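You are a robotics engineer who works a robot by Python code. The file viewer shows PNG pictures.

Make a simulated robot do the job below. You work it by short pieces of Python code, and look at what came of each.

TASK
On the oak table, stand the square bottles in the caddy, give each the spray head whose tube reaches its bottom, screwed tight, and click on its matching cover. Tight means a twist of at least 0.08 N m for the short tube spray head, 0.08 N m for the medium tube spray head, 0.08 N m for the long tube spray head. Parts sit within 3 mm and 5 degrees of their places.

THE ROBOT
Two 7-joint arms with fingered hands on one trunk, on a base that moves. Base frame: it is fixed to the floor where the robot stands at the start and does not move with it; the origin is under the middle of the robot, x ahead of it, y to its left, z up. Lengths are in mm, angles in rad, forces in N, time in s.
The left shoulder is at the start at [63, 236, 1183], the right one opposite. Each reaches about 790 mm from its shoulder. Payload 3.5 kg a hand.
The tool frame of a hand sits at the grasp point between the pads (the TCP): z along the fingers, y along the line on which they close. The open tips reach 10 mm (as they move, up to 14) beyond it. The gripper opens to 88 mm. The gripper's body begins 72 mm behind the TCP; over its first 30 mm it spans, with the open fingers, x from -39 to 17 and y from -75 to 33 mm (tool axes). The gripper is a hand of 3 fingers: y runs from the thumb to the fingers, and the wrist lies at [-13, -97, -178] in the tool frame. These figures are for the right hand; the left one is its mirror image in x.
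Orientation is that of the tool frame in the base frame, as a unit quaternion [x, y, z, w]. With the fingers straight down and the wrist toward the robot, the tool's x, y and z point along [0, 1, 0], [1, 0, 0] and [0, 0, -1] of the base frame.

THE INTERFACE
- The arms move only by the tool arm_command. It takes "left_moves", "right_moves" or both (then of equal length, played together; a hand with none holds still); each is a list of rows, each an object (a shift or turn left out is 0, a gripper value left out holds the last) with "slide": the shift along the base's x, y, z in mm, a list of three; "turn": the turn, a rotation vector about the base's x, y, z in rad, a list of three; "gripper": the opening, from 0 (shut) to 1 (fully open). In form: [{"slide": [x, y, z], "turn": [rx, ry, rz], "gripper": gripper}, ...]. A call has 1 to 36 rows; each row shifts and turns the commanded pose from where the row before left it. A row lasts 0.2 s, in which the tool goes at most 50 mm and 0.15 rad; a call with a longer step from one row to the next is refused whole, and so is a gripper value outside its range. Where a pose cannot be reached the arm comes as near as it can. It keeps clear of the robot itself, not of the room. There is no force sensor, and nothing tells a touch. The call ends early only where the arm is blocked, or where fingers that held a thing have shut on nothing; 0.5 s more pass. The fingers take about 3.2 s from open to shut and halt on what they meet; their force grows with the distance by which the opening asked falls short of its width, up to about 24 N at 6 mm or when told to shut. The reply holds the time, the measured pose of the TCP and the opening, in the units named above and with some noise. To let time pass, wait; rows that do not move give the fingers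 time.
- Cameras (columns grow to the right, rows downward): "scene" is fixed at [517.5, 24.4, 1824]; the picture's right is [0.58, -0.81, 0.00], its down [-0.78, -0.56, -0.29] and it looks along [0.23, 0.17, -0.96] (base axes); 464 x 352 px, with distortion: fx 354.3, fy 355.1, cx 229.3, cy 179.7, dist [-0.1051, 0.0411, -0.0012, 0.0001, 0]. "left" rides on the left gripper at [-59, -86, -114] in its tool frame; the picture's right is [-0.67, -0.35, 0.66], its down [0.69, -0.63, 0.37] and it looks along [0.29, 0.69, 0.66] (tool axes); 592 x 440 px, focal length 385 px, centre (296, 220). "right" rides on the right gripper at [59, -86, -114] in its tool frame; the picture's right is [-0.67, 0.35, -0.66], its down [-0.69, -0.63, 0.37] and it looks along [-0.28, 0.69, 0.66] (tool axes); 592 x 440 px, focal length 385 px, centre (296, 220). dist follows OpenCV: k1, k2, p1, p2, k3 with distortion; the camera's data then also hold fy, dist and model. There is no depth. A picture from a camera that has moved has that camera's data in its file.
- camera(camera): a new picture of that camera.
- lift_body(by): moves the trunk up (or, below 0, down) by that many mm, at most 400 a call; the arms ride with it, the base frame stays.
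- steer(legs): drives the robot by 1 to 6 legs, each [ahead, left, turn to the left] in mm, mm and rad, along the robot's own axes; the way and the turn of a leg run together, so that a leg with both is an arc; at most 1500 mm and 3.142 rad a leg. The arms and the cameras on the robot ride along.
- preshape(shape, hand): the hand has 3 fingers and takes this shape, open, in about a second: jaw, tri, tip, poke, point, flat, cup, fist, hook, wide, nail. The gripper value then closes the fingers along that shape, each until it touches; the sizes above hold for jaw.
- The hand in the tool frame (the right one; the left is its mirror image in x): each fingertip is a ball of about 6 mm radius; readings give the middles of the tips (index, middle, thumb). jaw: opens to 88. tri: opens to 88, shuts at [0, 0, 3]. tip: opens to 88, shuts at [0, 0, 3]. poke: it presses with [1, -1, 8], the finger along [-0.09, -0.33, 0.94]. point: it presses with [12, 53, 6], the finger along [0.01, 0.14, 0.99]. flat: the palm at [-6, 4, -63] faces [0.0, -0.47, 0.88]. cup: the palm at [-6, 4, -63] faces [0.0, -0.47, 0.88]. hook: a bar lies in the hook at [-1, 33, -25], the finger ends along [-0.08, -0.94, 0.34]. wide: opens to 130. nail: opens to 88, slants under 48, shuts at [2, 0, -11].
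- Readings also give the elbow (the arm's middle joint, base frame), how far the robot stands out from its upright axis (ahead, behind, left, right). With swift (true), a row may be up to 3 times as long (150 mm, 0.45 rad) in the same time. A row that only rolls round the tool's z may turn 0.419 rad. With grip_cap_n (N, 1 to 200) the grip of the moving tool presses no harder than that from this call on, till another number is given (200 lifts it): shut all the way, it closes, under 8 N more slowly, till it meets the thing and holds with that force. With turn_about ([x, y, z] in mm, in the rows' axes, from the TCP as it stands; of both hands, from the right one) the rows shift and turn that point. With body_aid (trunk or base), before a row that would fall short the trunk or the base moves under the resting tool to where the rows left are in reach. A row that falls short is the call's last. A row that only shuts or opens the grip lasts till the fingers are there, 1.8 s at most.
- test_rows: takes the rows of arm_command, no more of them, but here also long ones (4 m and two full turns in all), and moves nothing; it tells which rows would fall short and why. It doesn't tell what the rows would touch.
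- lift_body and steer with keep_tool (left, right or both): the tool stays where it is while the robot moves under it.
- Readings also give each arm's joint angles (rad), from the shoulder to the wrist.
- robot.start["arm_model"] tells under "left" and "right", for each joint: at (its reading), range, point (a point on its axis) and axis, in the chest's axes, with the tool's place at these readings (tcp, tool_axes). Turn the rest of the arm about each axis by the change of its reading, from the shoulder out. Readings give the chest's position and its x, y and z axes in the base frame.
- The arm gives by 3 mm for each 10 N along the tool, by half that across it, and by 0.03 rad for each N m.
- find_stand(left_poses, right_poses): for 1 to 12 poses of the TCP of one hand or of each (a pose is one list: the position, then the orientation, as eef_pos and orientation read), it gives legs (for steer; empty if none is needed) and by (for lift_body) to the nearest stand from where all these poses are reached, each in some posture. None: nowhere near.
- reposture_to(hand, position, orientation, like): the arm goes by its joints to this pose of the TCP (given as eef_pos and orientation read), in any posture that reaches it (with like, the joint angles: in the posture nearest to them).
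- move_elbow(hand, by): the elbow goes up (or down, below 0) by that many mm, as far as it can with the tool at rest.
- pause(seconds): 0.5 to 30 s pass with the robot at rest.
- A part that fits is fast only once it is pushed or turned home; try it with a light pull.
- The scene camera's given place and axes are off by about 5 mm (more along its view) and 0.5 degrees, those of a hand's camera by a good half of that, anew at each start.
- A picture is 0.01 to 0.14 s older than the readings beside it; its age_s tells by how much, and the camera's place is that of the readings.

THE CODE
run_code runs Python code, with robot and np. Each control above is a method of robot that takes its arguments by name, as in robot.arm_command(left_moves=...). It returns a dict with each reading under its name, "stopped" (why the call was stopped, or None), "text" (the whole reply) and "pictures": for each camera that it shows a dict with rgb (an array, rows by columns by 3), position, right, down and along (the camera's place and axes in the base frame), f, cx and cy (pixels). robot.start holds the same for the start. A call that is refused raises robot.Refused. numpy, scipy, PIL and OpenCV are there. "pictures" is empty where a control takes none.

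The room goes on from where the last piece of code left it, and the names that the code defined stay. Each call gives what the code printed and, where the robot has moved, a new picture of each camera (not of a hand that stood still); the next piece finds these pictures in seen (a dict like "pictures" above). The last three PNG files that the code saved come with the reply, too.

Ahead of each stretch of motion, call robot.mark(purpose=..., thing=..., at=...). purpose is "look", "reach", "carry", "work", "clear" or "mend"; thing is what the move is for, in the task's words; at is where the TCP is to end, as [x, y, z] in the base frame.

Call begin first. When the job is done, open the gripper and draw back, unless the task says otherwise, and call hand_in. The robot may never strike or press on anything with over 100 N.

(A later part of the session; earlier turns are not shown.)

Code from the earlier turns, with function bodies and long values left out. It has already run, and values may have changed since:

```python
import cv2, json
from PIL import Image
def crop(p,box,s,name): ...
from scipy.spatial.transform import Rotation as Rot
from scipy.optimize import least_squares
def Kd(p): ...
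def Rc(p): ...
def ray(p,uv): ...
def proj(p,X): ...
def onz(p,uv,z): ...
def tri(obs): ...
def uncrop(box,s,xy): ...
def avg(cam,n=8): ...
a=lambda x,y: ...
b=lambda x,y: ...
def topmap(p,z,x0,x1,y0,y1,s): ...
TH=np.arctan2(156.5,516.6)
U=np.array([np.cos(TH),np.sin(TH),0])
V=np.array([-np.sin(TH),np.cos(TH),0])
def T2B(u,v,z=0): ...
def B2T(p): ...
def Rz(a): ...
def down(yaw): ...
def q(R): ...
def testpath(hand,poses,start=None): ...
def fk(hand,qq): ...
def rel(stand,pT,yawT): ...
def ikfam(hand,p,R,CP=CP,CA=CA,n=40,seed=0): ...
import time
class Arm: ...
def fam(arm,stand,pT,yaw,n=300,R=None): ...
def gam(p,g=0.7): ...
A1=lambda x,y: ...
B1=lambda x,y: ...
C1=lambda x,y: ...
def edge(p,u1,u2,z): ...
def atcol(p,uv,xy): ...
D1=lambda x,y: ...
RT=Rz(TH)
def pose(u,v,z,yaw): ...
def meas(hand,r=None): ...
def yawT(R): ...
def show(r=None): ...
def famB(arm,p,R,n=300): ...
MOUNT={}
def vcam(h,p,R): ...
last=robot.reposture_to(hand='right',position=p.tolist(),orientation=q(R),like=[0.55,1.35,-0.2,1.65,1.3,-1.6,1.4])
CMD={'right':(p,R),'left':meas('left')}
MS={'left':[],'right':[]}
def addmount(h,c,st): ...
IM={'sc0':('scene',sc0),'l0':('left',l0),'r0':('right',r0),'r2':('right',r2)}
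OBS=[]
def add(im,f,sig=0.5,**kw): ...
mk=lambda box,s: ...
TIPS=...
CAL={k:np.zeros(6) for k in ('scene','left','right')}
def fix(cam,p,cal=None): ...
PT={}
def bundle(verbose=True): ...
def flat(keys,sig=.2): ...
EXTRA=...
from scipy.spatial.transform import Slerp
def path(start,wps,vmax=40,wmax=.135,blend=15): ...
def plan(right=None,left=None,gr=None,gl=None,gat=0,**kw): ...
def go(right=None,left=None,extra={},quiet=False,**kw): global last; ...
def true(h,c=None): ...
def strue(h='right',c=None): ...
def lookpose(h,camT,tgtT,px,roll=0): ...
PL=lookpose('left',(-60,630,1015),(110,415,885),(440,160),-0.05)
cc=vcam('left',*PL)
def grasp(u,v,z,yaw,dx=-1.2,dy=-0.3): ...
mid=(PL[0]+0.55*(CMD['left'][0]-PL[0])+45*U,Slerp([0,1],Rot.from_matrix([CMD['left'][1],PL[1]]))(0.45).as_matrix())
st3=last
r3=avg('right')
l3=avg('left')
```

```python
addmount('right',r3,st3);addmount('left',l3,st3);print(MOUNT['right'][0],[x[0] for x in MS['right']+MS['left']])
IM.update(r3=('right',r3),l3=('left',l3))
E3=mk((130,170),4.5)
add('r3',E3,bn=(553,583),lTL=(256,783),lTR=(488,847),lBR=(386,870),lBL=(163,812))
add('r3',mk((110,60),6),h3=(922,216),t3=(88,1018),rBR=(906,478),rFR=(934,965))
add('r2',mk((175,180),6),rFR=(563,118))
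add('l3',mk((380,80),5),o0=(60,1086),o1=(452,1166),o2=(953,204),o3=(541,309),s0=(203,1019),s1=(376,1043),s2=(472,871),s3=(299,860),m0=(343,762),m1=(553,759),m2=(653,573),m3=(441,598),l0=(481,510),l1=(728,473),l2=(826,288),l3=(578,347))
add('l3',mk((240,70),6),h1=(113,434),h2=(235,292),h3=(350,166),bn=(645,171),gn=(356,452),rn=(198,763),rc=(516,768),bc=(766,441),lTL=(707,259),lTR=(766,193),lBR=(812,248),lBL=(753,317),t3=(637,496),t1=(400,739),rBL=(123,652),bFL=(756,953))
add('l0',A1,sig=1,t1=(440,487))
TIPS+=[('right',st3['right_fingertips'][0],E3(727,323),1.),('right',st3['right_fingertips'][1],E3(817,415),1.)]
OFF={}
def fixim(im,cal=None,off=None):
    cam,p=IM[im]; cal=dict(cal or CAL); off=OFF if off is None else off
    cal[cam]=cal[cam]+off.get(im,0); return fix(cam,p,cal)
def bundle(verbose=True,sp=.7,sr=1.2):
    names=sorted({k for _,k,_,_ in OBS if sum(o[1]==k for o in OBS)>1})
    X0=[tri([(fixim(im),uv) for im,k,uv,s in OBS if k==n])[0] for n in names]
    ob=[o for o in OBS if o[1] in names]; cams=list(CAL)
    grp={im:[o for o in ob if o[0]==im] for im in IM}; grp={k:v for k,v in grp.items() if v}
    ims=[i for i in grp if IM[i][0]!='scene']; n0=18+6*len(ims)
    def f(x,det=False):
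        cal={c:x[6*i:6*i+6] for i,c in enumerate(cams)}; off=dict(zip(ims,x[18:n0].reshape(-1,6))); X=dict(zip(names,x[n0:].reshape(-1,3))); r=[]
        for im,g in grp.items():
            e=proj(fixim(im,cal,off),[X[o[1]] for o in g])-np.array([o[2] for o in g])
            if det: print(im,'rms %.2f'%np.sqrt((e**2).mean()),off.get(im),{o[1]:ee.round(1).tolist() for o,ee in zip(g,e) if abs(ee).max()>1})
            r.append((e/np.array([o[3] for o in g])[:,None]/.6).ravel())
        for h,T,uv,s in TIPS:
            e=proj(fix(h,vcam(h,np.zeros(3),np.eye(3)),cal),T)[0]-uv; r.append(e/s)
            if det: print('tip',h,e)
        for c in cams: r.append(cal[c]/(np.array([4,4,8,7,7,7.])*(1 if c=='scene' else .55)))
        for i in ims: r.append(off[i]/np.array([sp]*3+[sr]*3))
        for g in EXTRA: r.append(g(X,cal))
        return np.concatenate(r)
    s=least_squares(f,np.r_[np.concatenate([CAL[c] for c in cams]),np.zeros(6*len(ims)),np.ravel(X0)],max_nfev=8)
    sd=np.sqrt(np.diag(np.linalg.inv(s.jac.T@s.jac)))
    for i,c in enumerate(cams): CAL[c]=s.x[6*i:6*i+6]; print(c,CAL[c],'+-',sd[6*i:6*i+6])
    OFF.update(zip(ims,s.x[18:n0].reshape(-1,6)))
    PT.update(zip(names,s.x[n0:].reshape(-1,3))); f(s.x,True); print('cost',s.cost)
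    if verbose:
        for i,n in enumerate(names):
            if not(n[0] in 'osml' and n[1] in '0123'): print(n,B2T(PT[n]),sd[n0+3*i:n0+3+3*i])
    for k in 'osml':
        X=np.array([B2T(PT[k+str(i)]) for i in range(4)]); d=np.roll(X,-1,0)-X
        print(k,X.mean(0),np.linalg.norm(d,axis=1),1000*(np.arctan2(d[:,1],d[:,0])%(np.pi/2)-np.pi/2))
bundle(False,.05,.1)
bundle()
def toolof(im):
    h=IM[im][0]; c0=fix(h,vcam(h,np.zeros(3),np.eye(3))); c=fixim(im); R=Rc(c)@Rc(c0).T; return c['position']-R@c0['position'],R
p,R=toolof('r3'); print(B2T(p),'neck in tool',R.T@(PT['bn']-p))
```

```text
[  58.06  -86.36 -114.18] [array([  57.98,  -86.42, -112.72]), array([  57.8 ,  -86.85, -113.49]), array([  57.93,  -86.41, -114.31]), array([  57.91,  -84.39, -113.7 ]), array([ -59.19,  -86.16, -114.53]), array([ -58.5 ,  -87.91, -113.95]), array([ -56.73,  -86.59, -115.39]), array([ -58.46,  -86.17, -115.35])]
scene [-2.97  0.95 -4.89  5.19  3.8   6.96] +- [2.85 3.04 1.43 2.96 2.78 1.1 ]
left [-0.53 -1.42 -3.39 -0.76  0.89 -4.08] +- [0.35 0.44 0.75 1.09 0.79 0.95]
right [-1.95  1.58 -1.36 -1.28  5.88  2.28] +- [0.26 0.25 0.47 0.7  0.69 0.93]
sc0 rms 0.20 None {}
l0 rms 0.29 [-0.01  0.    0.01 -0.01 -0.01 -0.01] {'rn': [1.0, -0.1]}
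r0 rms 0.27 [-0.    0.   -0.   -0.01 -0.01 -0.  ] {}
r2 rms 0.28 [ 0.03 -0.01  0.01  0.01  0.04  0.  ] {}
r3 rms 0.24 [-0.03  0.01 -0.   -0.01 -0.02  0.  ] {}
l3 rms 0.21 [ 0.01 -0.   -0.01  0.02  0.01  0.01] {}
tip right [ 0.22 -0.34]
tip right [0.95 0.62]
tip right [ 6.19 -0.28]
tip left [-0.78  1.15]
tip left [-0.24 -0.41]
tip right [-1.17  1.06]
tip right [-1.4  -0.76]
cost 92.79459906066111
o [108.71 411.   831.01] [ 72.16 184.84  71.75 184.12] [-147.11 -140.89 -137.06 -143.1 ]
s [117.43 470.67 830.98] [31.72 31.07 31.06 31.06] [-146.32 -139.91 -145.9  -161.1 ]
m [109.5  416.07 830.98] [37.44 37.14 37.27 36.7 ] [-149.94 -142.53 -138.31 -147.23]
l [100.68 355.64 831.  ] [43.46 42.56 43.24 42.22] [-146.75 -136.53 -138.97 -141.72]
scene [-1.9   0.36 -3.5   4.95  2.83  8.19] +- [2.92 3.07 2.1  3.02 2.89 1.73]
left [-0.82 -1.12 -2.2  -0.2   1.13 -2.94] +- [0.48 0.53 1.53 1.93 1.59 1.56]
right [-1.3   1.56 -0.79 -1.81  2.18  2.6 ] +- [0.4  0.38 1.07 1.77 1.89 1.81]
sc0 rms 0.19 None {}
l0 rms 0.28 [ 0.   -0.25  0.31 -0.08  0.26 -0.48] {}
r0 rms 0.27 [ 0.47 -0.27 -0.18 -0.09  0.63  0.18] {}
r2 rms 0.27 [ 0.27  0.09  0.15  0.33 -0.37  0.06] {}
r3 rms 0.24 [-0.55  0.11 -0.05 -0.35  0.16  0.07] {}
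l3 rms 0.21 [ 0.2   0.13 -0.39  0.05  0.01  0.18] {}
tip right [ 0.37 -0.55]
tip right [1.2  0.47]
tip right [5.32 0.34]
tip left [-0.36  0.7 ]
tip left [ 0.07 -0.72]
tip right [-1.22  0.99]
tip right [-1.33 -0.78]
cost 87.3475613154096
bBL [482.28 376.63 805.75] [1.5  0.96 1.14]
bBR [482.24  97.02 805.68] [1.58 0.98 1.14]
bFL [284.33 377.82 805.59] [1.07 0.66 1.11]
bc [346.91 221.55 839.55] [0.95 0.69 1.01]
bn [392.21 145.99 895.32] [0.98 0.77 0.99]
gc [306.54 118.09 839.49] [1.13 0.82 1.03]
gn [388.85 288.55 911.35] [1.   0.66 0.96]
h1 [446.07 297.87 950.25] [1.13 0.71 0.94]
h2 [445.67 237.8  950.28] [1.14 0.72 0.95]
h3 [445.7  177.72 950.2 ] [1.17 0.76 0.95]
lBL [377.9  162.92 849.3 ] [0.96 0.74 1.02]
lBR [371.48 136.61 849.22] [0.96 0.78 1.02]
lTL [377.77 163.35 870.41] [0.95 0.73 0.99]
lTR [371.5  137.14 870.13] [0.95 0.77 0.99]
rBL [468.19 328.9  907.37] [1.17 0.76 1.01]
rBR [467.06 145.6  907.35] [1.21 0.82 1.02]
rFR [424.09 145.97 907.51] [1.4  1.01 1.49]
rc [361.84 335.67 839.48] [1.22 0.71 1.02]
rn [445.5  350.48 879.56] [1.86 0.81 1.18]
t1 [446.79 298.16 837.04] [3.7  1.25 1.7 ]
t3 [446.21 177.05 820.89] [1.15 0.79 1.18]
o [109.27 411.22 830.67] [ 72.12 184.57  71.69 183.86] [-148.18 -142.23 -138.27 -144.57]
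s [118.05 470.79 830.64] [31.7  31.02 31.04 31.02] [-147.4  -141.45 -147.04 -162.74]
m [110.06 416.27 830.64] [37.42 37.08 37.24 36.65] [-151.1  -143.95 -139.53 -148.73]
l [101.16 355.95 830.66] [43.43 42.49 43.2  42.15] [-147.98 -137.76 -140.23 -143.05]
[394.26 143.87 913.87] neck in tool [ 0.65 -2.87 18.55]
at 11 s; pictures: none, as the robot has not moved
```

```python
import io,contextlib
def qbundle():
    with contextlib.redirect_stdout(io.StringIO()): bundle(False,.15,.3)
qbundle()
def sync(h='right'): CMD[h]=true(h)
def intool(X,h='right',c=None):
    p,R=true(h,c); return R.T@(np.array(X)-p)
print(B2T(PT['bn']),intool(PT['bn']))
bn=B2T(PT['bn'])
sync()
go(right=[grasp(bn[0],bn[1],bn[2]-2.3,-.6)],vmax=12)
strue(); print(intool(PT['bn']))
def circ(c,r,axis=(0,0,1),n=48):
    axis=np.array(axis,float);axis/=np.linalg.norm(axis);e1=np.cross(axis,[0,1,0]);e1/=np.linalg.norm(e1);e2=np.cross(axis,e1)
    t=np.linspace(0,2*np.pi,n+1); return np.array(c)+r*(np.outer(np.cos(t),e1)+np.outer(np.sin(t),e2))
def over(p,box,s,curves,name=None,g=.65,col=(255,255,0)):
    x0,y0,x1,y1=box; im=cv2.resize(gam(p,g)[y0:y1,x0:x1],None,fx=s,fy=s,interpolation=cv2.INTER_CUBIC)
    for C in curves:
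        uv=(proj(p,C)-[x0,y0]+.5)*s-.5
        if len(uv)==1: cv2.circle(im,tuple((uv[0]*16).astype(int).tolist()),48,(255,0,255),-1,cv2.LINE_AA,4)
        else: cv2.polylines(im,[(uv*16).astype(np.int32)],False,col,1,cv2.LINE_AA,4)
    if name: Image.fromarray(im).save(name)
    return im
r4=avg('right')
over(fix('right',r4),(170,190,390,380),5,[circ(PT['bn'],9.2),circ(PT['bn'],6.8),circ(PT['bn']-[0,0,10],9.2)],'a.png');
```

```text
[392.22 145.86 895.69] [ 0.81 -3.12 18.54]
t 11.4 stopped None chest [-304.91  596.31 1176.9 ]
right [391.96 147.7  893.6 ] yaw -0.595 tilt(mrad) [3.1  3.22] w 32.7 elbow [  14.  179. 1084.] q [ 0.64  1.15 -0.32  1.06  1.08 -1.31  1.21]
left [ 67.35 577.58 945.6 ] yaw -0.732 tilt(mrad) [ 249.89 -372.41] w 31.0 elbow [-126.  974.  990.] q [ 0.91  0.45 -1.09  2.13  0.69 -1.07  1.01]
tips [[4.6, 21.7, 3.5], [-8.7, 22.6, 4.0], [-0.3, -22.7, 2.1]]
right cam-derived [393.18 147.03 892.39] yaw -0.594 tilt [0.22 3.5 ] cmd [393.14 146.68 893.39]
[-1.49 -0.15 -3.3 ]
at 11 s; pictures: scene, right, a.png
```

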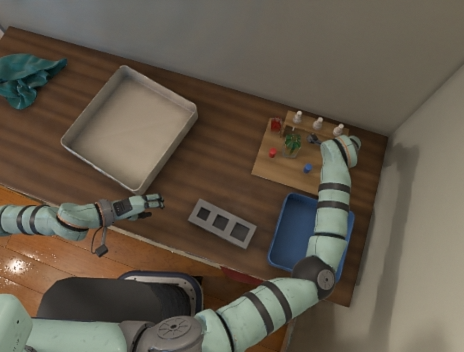

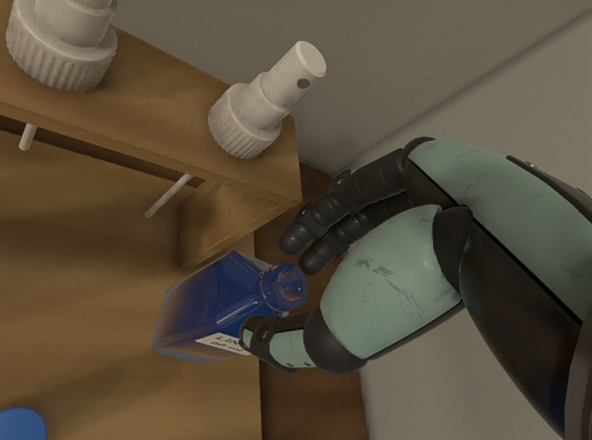

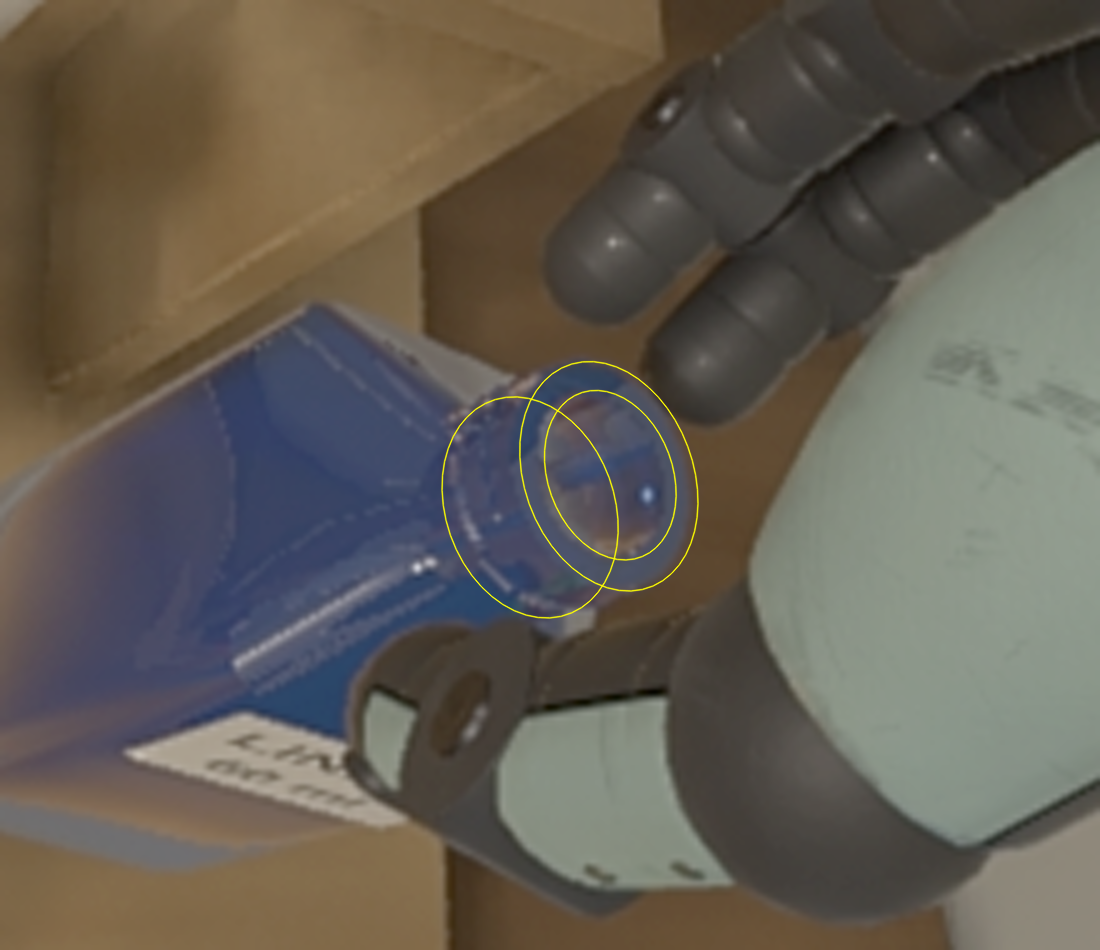

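```python
def grip(w,cap=None,h='right'):
    global last
    kw={'grip_cap_n':cap} if cap else {}
    last=robot.arm_command(**{h+'_moves':[{'gripper':w/88}]},**kw); show()
grip(0,16)
strue()
r5=avg('right');l5=avg('left')
over(fix('right',r5),(140,190,390,380),4.5,[circ(PT['bn'],9.0)]+[[PT[k]] for k in ('lTL','lBL')],'a.png');
over(fix('left',l5),(300,40,420,160),8,[circ(PT['bn'],9.0)]+[[PT[k]] for k in ('lTL','lBL','lTR','lBR')],'b.png');
```

```text
t 13.1 stopped None chest [-305.07  596.47 1176.9 ]
right [392.03 147.58 893.6 ] yaw -0.595 tilt(mrad) [3.77 1.34] w 8.6 elbow [  11.  179. 1083.] q [ 0.64  1.15 -0.32  1.06  1.08 -1.31  1.21]
left [ 67.28 577.71 945.7 ] yaw -0.732 tilt(mrad) [ 249.89 -372.41] w 31.0 elbow [-126.  974.  990.] q [ 0.91  0.45 -1.09  2.13  0.69 -1.07  1.01]
tips [[4.6, 9.8, 3.2], [-8.5, 10.2, 3.1], [-1.7, -13.2, 2.6]]
right cam-derived [393.25 146.87 892.39] yaw -0.594 tilt [0.36 2.56] cmd [393.14 146.68 893.39]
at 13 s; pictures: scene, right, a.png, b.png
```

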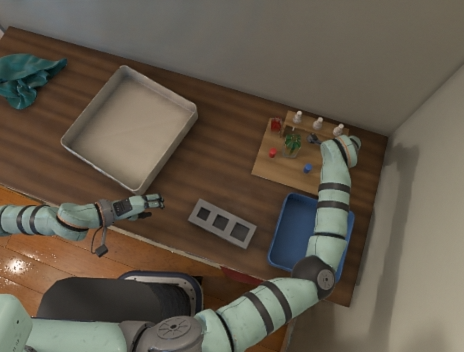

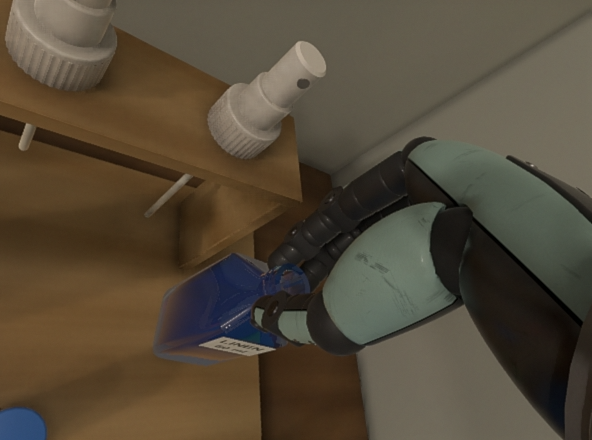

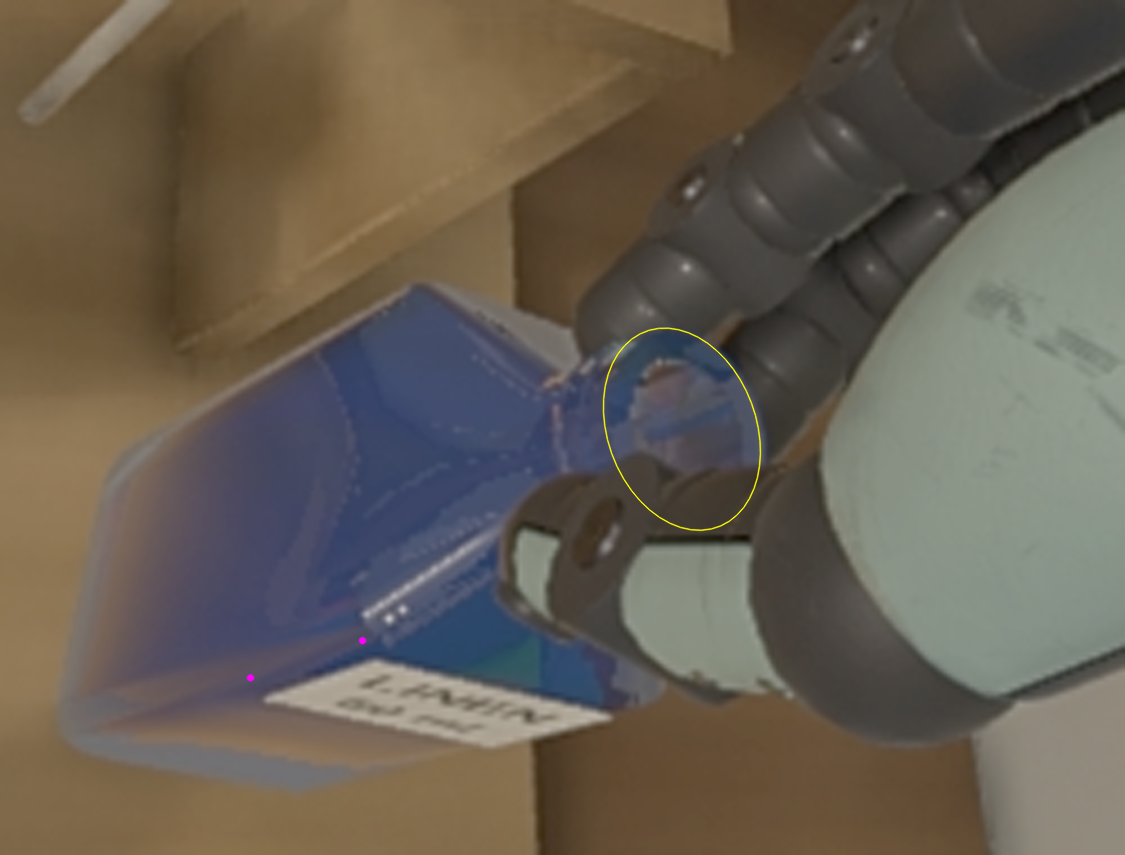

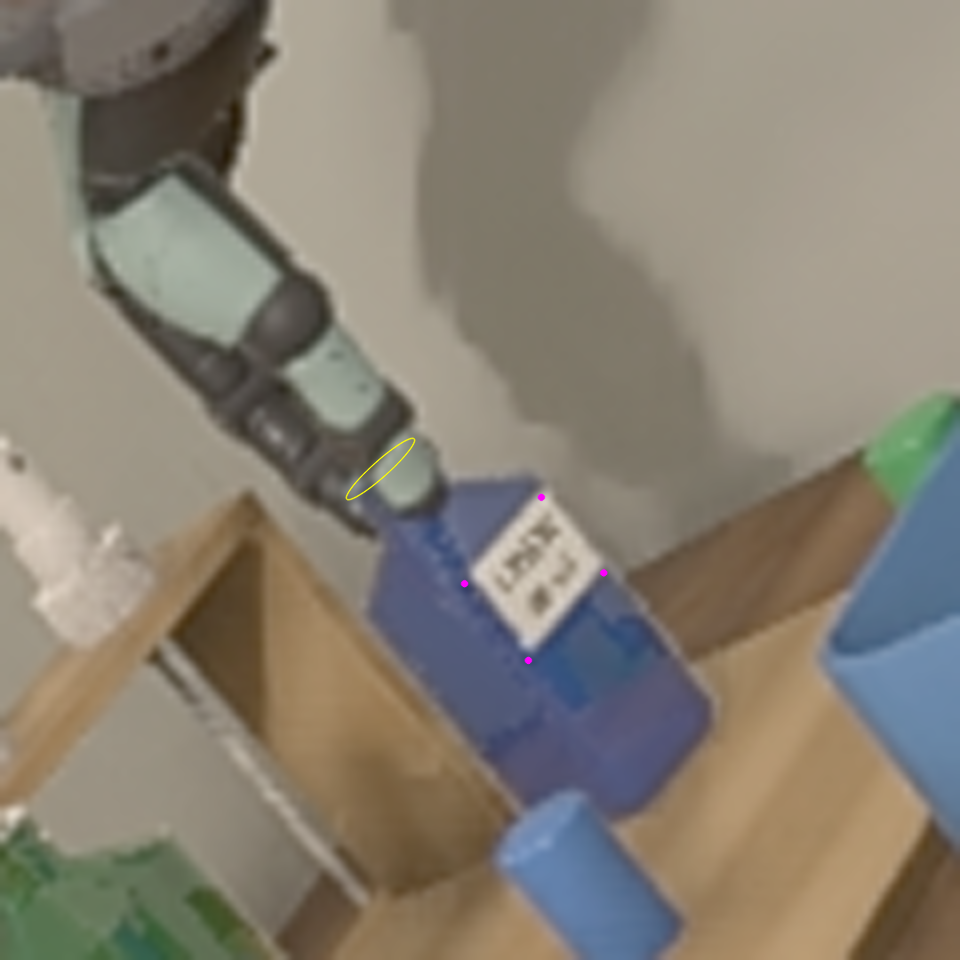

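```python
yb=TH-0.237
Rb0=Rz(yb); LAB={k:Rb0.T@(PT[k]-PT['bn']) for k in ('lTL','lTR','lBR','lBL')}; print(LAB)
LAB={'lTL':(-18.1,13.6,-25.3),'lTR':(-18.1,-13.6,-25.3),'lBR':(-18.1,-13.6,-46.1),'lBL':(-18.1,13.6,-46.1),'n':(0,0,0)}
def fitpose(obs,p0,R0_,prior=(5,.2)):
    def f(x):
        R=Rot.from_rotvec(x[3:]).as_matrix()@R0_
        return np.r_[np.concatenate([proj(c,p0+x[:3]+R@np.array(X,float))[0]-uv for c,X,uv in obs])/.4,x[:3]/prior[0],x[3:]/prior[1]]
    s=least_squares(f,np.zeros(6)); R=Rot.from_rotvec(s.x[3:]).as_matrix()@R0_; p=p0+s.x[:3]
    xx=RT.T@R[:,0]
    print('pos',B2T(p),'yaw %.3f'%np.arctan2(xx[1],xx[0]),'up(mrad)',1000*(RT.T@R[:,2])[:2],'res',s.fun[:-6]*.4); return p,R
fa=mk((140,190),4.5);fb=mk((300,40),8);cr=fix('right',r5);cl=fix('left',l5)
ob=fitpose([(cr,LAB['lTL'],fa(375,658)),(cr,LAB['lTR'],fa(616,716)),(cr,LAB['lBR'],fa(490,749)),(cr,LAB['lBL'],fa(262,699)),(cr,LAB['n'],fa(688,432)),
 (cl,LAB['lTL'],fb(465,573)),(cl,LAB['lTR'],fb(542,490)),(cl,LAB['lBR'],fb(604,567)),(cl,LAB['lBL'],fb(528,652))],PT['bn'],Rb0)
def toolfor(ob,tp,tR):
    p,R=true('right'); D=tR@ob[1].T; return tp+D@(p-ob[0]),D@R
CY=-0.1435
POCK={k:np.mean([PT[k+str(i)] for i in range(4)],0) for k in 'sml'}; print({k:B2T(v) for k,v in POCK.items()})
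tg=toolfor(ob,POCK['m']+[0,0,90+14],Rz(TH+CY+np.pi/2)); print(B2T(tg[0]),yawT(tg[1]))
sync(); p,R=CMD['right']
def mixR(A,B,f): return Slerp([0,1],Rot.from_matrix([A,B]))(f).as_matrix()
Z=np.array([0,0,1.])
robot.mark(purpose='carry',thing='blue square bottle',at=(tg[0]-41*Z).tolist())
go(right=[(p+45*Z-5*U,R),(p+82*Z-35*U+15*V,mixR(R,tg[1],.06)),(tg[0]+30*Z,tg[1]),tg],vmax=32)
strue()
r6=avg('right');l6=avg('left')
crop(gam(r6,.6),(60,200,340,440),4,'a.png');crop(gam(l6,.7),(350,60,580,290),5,'b.png')
```

```text
{'lTL': array([-18.1 ,  13.5 , -24.94]), 'lTR': array([-18.05, -13.5 , -25.21]), 'lBR': array([-17.9 , -14.05, -46.14]), 'lBL': array([-17.83,  13.08, -46.06])}
pos [391.82 145.6  896.18] yaw -0.177 up(mrad) [ 8.96 -3.26] res [-0.21  0.25  0.4   0.23  0.48 -0.16 -1.06 -0.22  0.54 -0.44  0.71  0.39  0.1   0.04  0.02 -0.01  0.69  0.11]
{'s': array([117.56, 470.85, 830.99]), 'm': array([109.61, 416.27, 830.99]), 'l': array([100.75, 355.87, 831.01])}
[108.3  417.69 931.21] 1.009347361783767
t 16.9 stopped None chest [-305.2   596.72 1175.7 ]
right [106.74 419.26 933.9 ] yaw 1.012 tilt(mrad) [-1.33 11.59] w 7.8 elbow [-106.   96. 1107.] q [-0.08  1.35  0.05  2.37  1.62 -1.13  0.34]
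left [ 67.17 577.32 945.8 ] yaw -0.732 tilt(mrad) [ 249.5  -370.69] w 31.0 elbow [-128.  971.  992.] q [ 0.91  0.45 -1.08  2.13  0.69 -1.07  1.01]
tips [[6.7, 7.4, 2.9], [-9.2, 11.4, 2.2], [1.0, -11.7, 2.6]]
right cam-derived [107.97 420.3  932.52] yaw 1.008 tilt [-0.37 14.73] cmd [108.3  417.69 931.21]
at 17 s; pictures: scene, right, a.png, b.png
```

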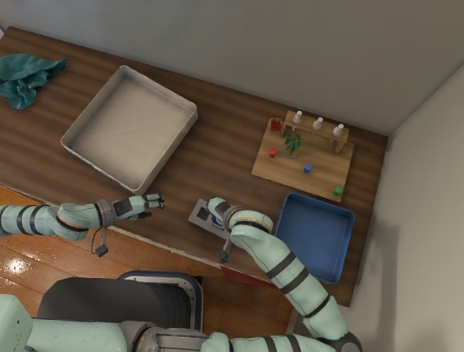

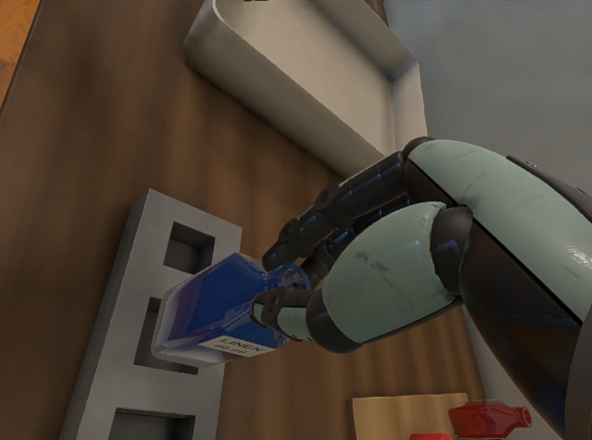

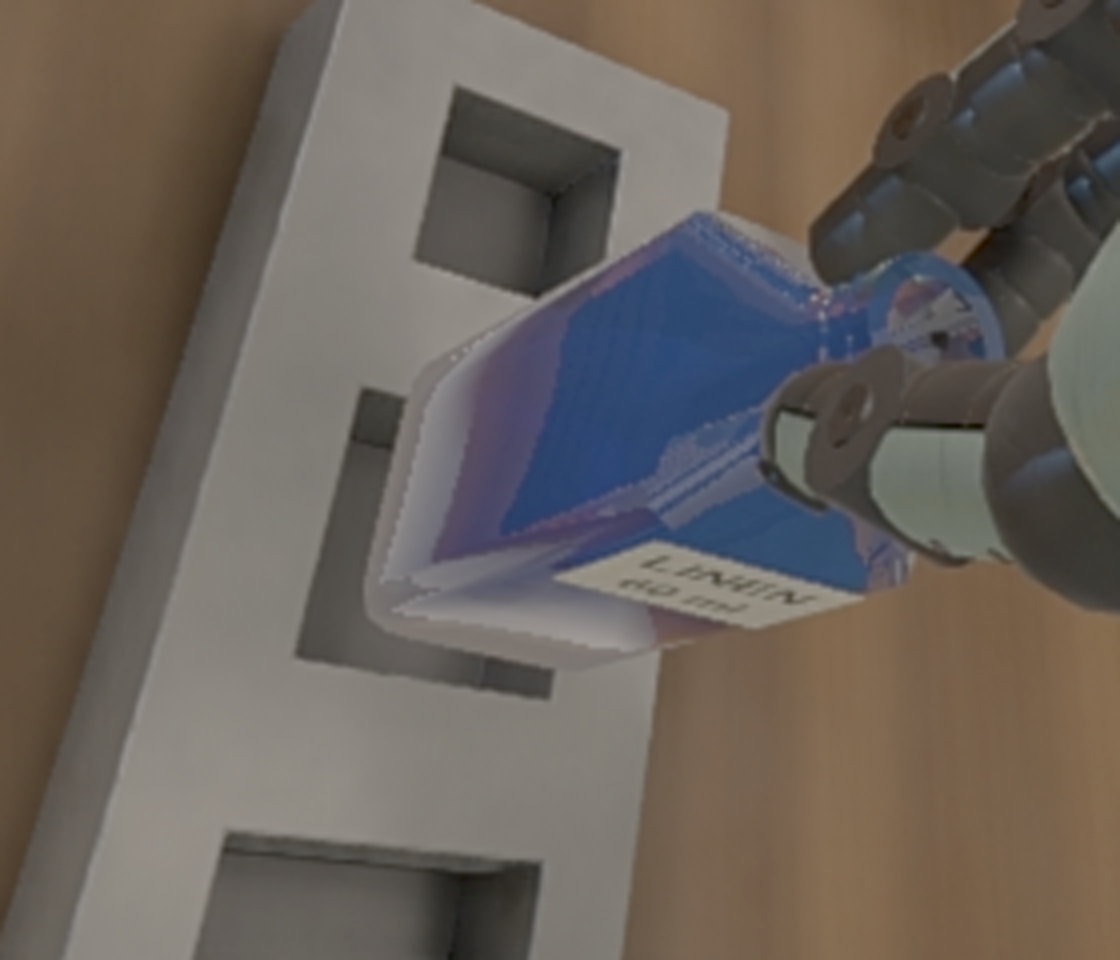

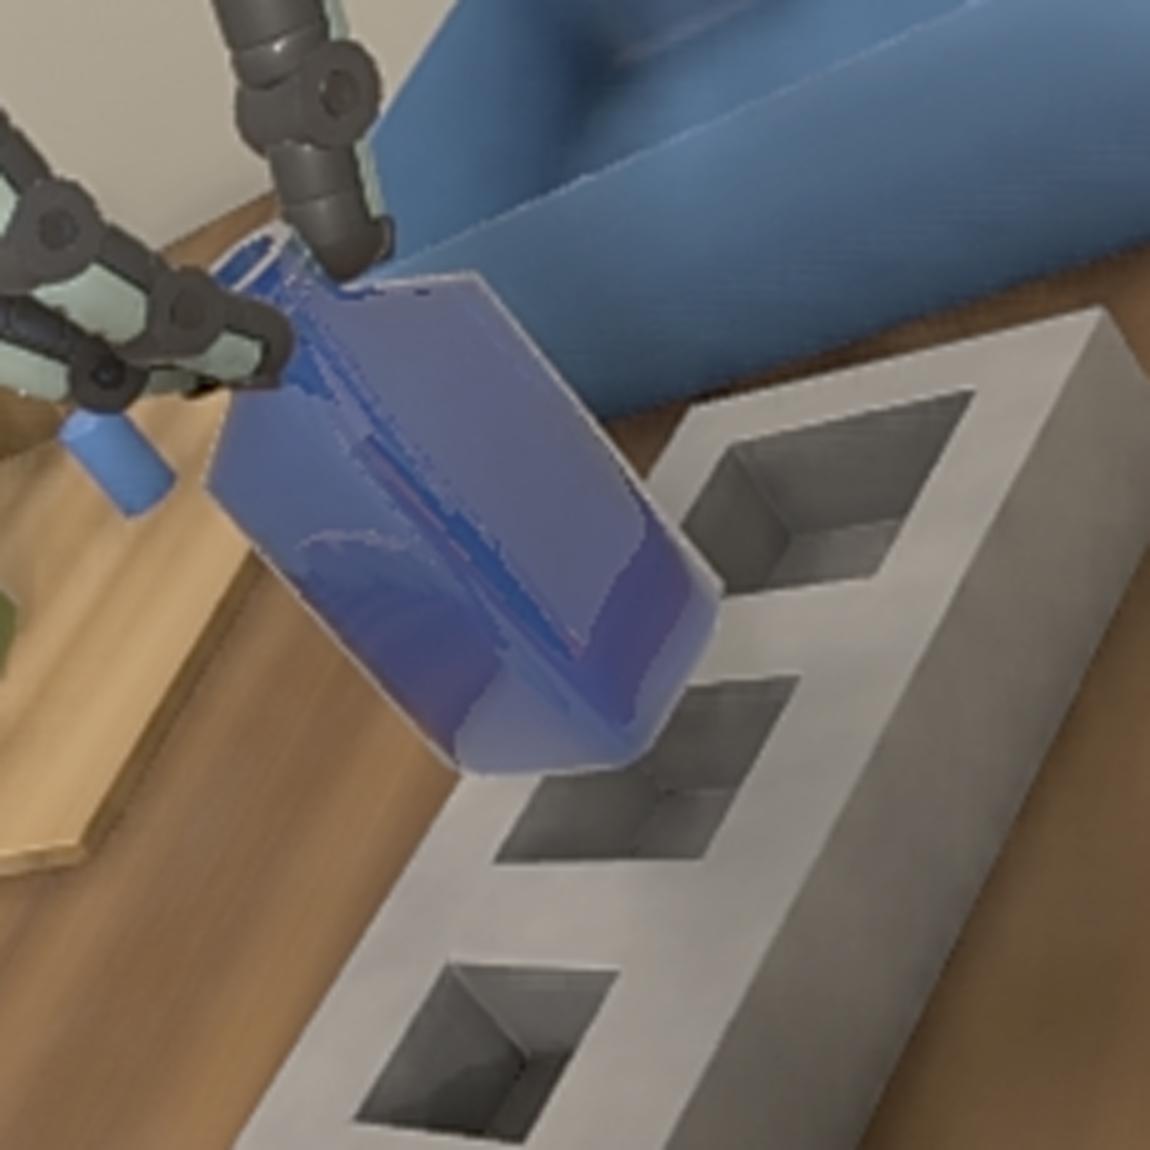

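```python
IM.update(r6=('right',r6),l6=('left',l6))
fa=mk((60,200),4);fb=mk((350,60),5)
add('r6',fa,o0=(728,111),s0=(624,151),s1=(455,84),s2=(413,259),m1=(361,386),m2=(294,657),m3=(551,699),l1=(226,830),l0=(544,862))
add('l6',fb,o2=(1102,305),o3=(691,408),l2=(976,389),l1=(877,575),l3=(728,447),m0=(492,864),m1=(703,860),m2=(803,674),s3=(448,961),s2=(621,970),s1=(524,1143),s0=(353,1120))
bundle(False,.15,.3)
POCK={k:np.mean([PT[k+str(i)] for i in range(4)],0) for k in 'sml'}
from scipy.spatial import ConvexHull
def rsq(w,rc,z):
    P=[]
    for k in range(4):
        a0=k*np.pi/2; c=np.array([np.cos(a0+np.pi/4),np.sin(a0+np.pi/4)])*np.sqrt(2)*(w/2-rc)
        for t in np.linspace(a0,a0+np.pi/2,6): P.append([c[0]+rc*np.cos(t),c[1]+rc*np.sin(t),z])
    return np.array(P+P[:1])
def hulld(uv,pts):
    E=ConvexHull(uv).equations; return (np.array(pts)@E[:,:2].T+E[:,2]).max(1)
def bmodel(w,rc,zs,zb): return [rsq(w,rc,zs),rsq(w,rc,zb+1.5),rsq(w-2,rc,zb)]
def fitbottle(sil,obs,p0,R0_,dims,dsig=(1,1,2,.7)):
    def f(x):
        R=Rot.from_rotvec(x[3:6]).as_matrix()@R0_; M=np.vstack(bmodel(*(np.array(dims)+x[6:])))@R.T+p0+x[:3]
        r=[hulld(proj(c,M),pts) for c,pts in sil]+[proj(c,p0+x[:3]+R@np.array(X,float))[0]-uv for c,X,uv in obs]
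        return np.r_[np.concatenate(r)/.4,x[:3]/10,x[3:6]/.2,x[6:]/np.array(dsig)]
    s=least_squares(f,np.zeros(10),x_scale=[1,1,1,.01,.01,.01,1,1,1,1]); R=Rot.from_rotvec(s.x[3:6]).as_matrix()@R0_; p=p0+s.x[:3]; d=np.array(dims)+s.x[6:]
    xx=RT.T@R[:,0]; sd=np.sqrt(np.diag(np.linalg.inv(s.jac.T@s.jac)))
    print('top',B2T(p),'bottom',B2T(p+R[:,2]*d[3]),'yaw %.3f'%np.arctan2(xx[1],xx[0]),'up(mrad)',1000*(RT.T@R[:,2])[:2],'dims',d,'sd',sd[:3],1000*sd[3:6],'\nres',(s.fun[:-10]*.4).round(1)); return p,R,d
cr=fixim('r6');cl=fixim('l6')
sil=[(cl,[fb(*x) for x in [(477,274),(540,354),(600,430),(720,585),(718,625),(685,690),(650,748),(600,770),(500,776),(458,766),(400,703),(300,592),(206,486)]]),
     (cr,[fa(*x) for x in [(697,211),(620,252),(520,308),(425,368),(404,410),(383,500),(364,595),(385,628),(460,651),(570,668),(650,651),(903,585)]])]
ob=fitbottle(sil,[(cr,LAB['lTL'],fa(654,540)),(cr,LAB['lTR'],fa(866,597)),(cr,LAB['lBR'],fa(755,629)),(cr,LAB['lBL'],fa(551,577)),(cr,LAB['n'],fa(935,343)),(cl,LAB['n'],fb(247,260))],POCK['m']+104*Z,Rz(TH+CY+np.pi/2),(35,3,-23,-89.5))
print('target yaw',CY+np.pi/2)
cv=[m@ob[1].T+ob[0] for m in bmodel(*ob[2])]+[circ(ob[0],9)]
over(cr,(60,200,340,440),4,cv,'a.png');over(cl,(350,60,580,290),5,cv,'b.png');
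```

```text
scene [-3.72  1.02 -6.03  5.25  2.97  7.46] +- [2.85 3.05 1.29 2.96 2.78 1.14]
left [-0.6  -1.09 -4.32 -0.91 -0.59 -2.8 ] +- [0.36 0.42 0.58 0.95 0.8  0.92]
right [-1.79  1.75 -3.35 -1.15  4.22  3.07] +- [0.29 0.26 0.38 0.79 0.89 0.96]
sc0 rms 0.20 None {}
l0 rms 0.31 [-0.01  0.17  0.08 -0.42 -0.07  0.01] {}
r0 rms 0.27 [ 0.02 -0.02 -0.01 -0.01  0.01  0.03] {}
r2 rms 0.29 [ 0.06 -0.07  0.05  0.13  0.03  0.01] {}
r3 rms 0.24 [-0.16  0.06  0.01 -0.06 -0.08  0.02] {}
l3 rms 0.22 [ 0.02 -0.11 -0.09  0.34  0.08 -0.01] {}
r6 rms 0.12 [ 0.06  0.13 -0.08 -0.14  0.05 -0.03] {}
l6 rms 0.12 [-0.04 -0.03  0.    0.06 -0.03 -0.02] {}
tip right [ 0.35 -0.46]
tip right [0.92 0.27]
tip right [ 7.65 -3.82]
tip left [-0.02  0.48]
tip left [ 0.63 -1.13]
tip right [-0.81  0.47]
tip right [-1.24 -1.55]
cost 107.66480576002009
o [107.91 412.43 831.86] [ 71.94 184.39  71.55 183.74] [-147.45 -140.3  -138.37 -142.42]
s [116.65 471.92 831.85] [31.57 31.01 31.09 31.09] [-144.33 -143.   -146.79 -158.46]
m [108.65 417.5  831.8 ] [37.47 37.07 37.42 36.88] [-145.72 -145.74 -140.6  -147.2 ]
l [ 99.82 357.46 831.9 ] [43.3  42.85 43.29 42.6 ] [-144.34 -134.31 -138.49 -134.56]
top [108.77 418.17 937.26] bottom [107.03 417.4  848.97] yaw 1.411 up(mrad) [19.73  8.75] dims [ 34.44   3.12 -22.66 -88.32] sd [0.15 0.12 0.17] [2.24 2.46 3.99] 
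res [-0.2 -0.7 -0.4 -0.  -0.6  0.2 -0.1  0.1 -0.  -1.2 -0.6  0.2  0.6 -0.1  0.4  0.9 -0.1  0.3  0.2 -0.7 -0.6  1.3 -0.1 -0.3  0.5  0.1  0.4  0.5  0.2 -0.3 -0.2
 -0.9  0.5  0.6 -0.9 -0.4  0.7]
target yaw 1.4272963267948966
at 17 s; pictures: a.png, b.png
```

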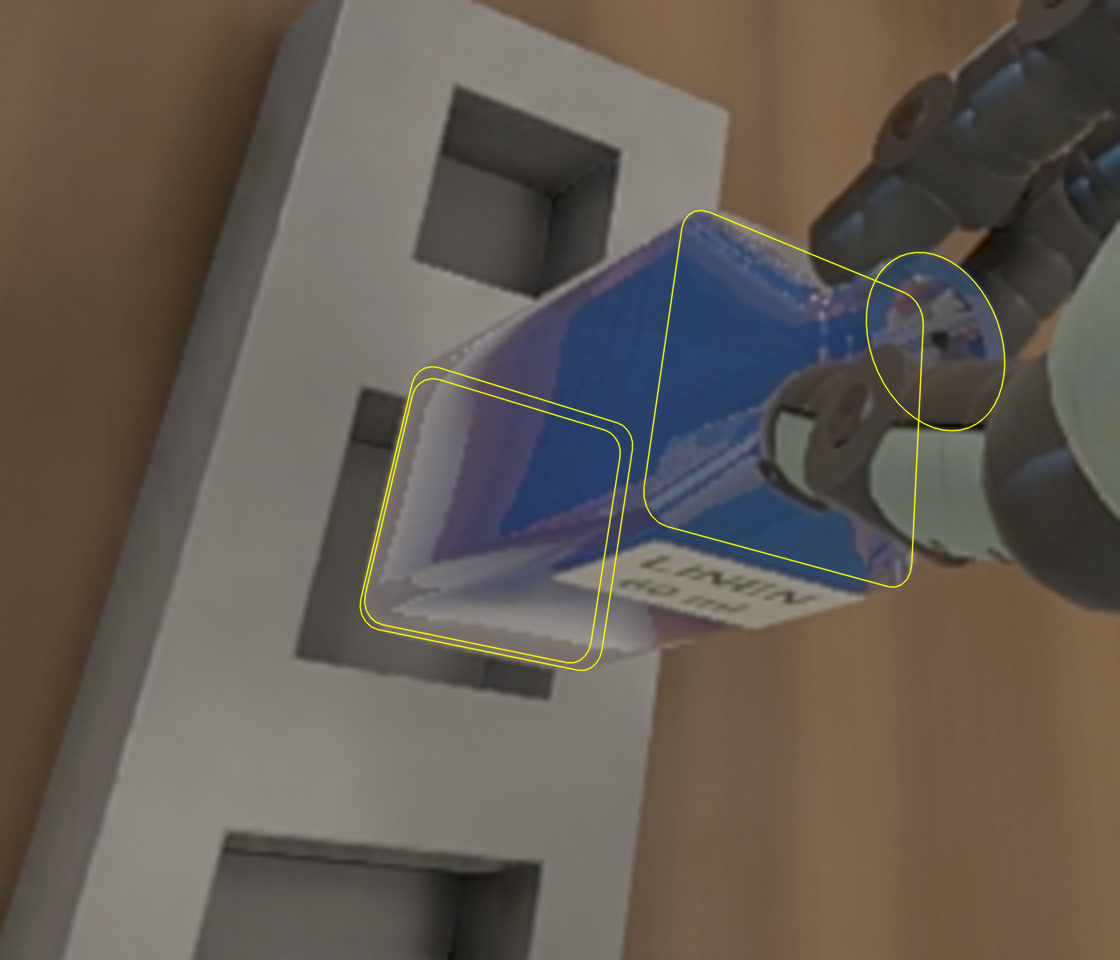

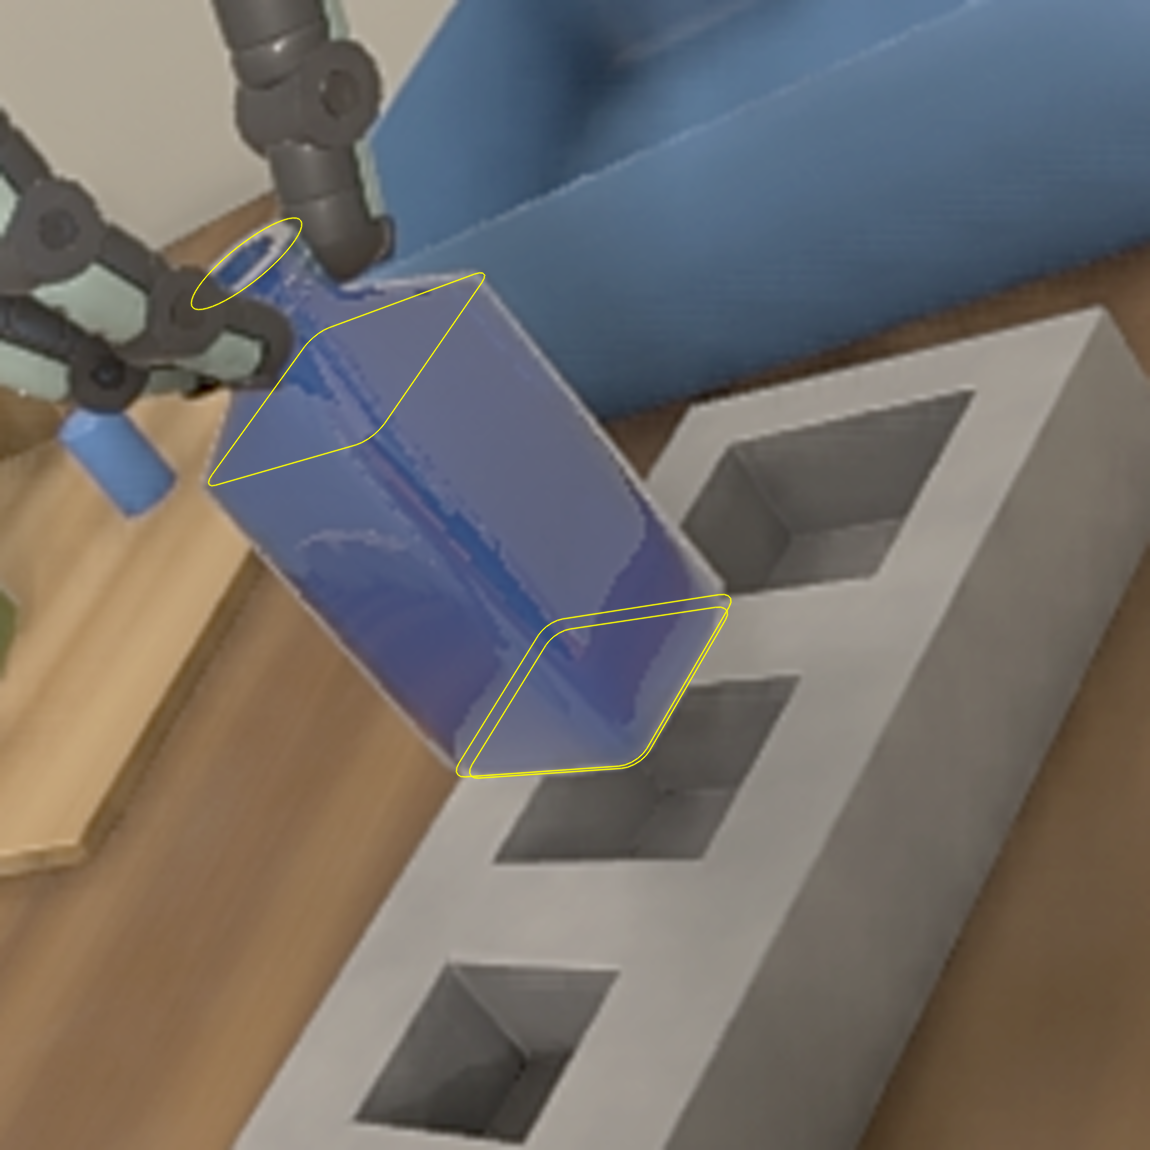

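```python
print('floor',atcol(fixim('l6'),fb(793,535),PT['l3']),atcol(fixim('l6'),fb(663,793),PT['m3']),atcol(fixim('r6'),fa(551,194),PT['s0']),'table',atcol(fixim('l3'),mk((380,80),5)(1043,355),PT['o2']))
CY=-0.143
Rt=Rz(TH+CY+np.pi/2)
p,R=true('right'); held=(R.T@(ob[0]-p),R.T@ob[1]); H=88.4
def heldpose():
    p,R=true('right'); return p+R@held[0],R@held[1]
def rep(H,tgt):
    o=heldpose(); xx=RT.T@o[1][:,0]; e=RT.T@(o[0]-H*o[1][:,2]-tgt); print('low end off',e,'yaw %.3f'%np.arctan2(xx[1],xx[0]),'up',1000*(RT.T@o[1][:,2])[:2]); return e
sync(); go(right=[toolfor(ob,POCK['m']+(H+3)*Z,Rt)],vmax=8,quiet=True)
e=rep(H,POCK['m'])
o=heldpose();cv=[m@o[1].T+o[0] for m in bmodel(*ob[2])]+[circ(o[0],9)]
over(fix('right',avg('right',3)),(60,200,340,440),4,cv,'a.png');over(fix('left',avg('left',3)),(350,60,580,290),5,cv,'b.png');show()
```

```text
floor (np.float64(808.9816951587537), np.float64(0.42072161842847916)) (np.float64(808.1352711039801), np.float64(0.1498443318843029)) (np.float64(807.1432886504066), np.float64(0.9367839093107954)) table (np.float64(799.1738319045676), np.float64(0.05164144172371955))
low end off [-0.89 -1.16  2.63] yaw 1.428 up [4.   0.58]
t 18.0 stopped None chest [-305.12  597.   1175.7 ]
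right [107.4  419.37 919.5 ] yaw 1.024 tilt(mrad) [14.26 22.1 ] w 7.6 elbow [-115.   98. 1091.] q [-0.11  1.3   0.03  2.35  1.57 -1.11  0.27]
left [ 67.28 577.71 945.6 ] yaw -0.729 tilt(mrad) [ 250.1  -370.44] w 31.0 elbow [-128.  971.  992.] q [ 0.91  0.45 -1.08  2.13  0.69 -1.07  1.01]
tips [[6.7, 7.4, 2.9], [-9.2, 11.4, 2.2], [1.0, -11.7, 2.6]]
at 18 s; pictures: scene, right, a.png, b.png
```

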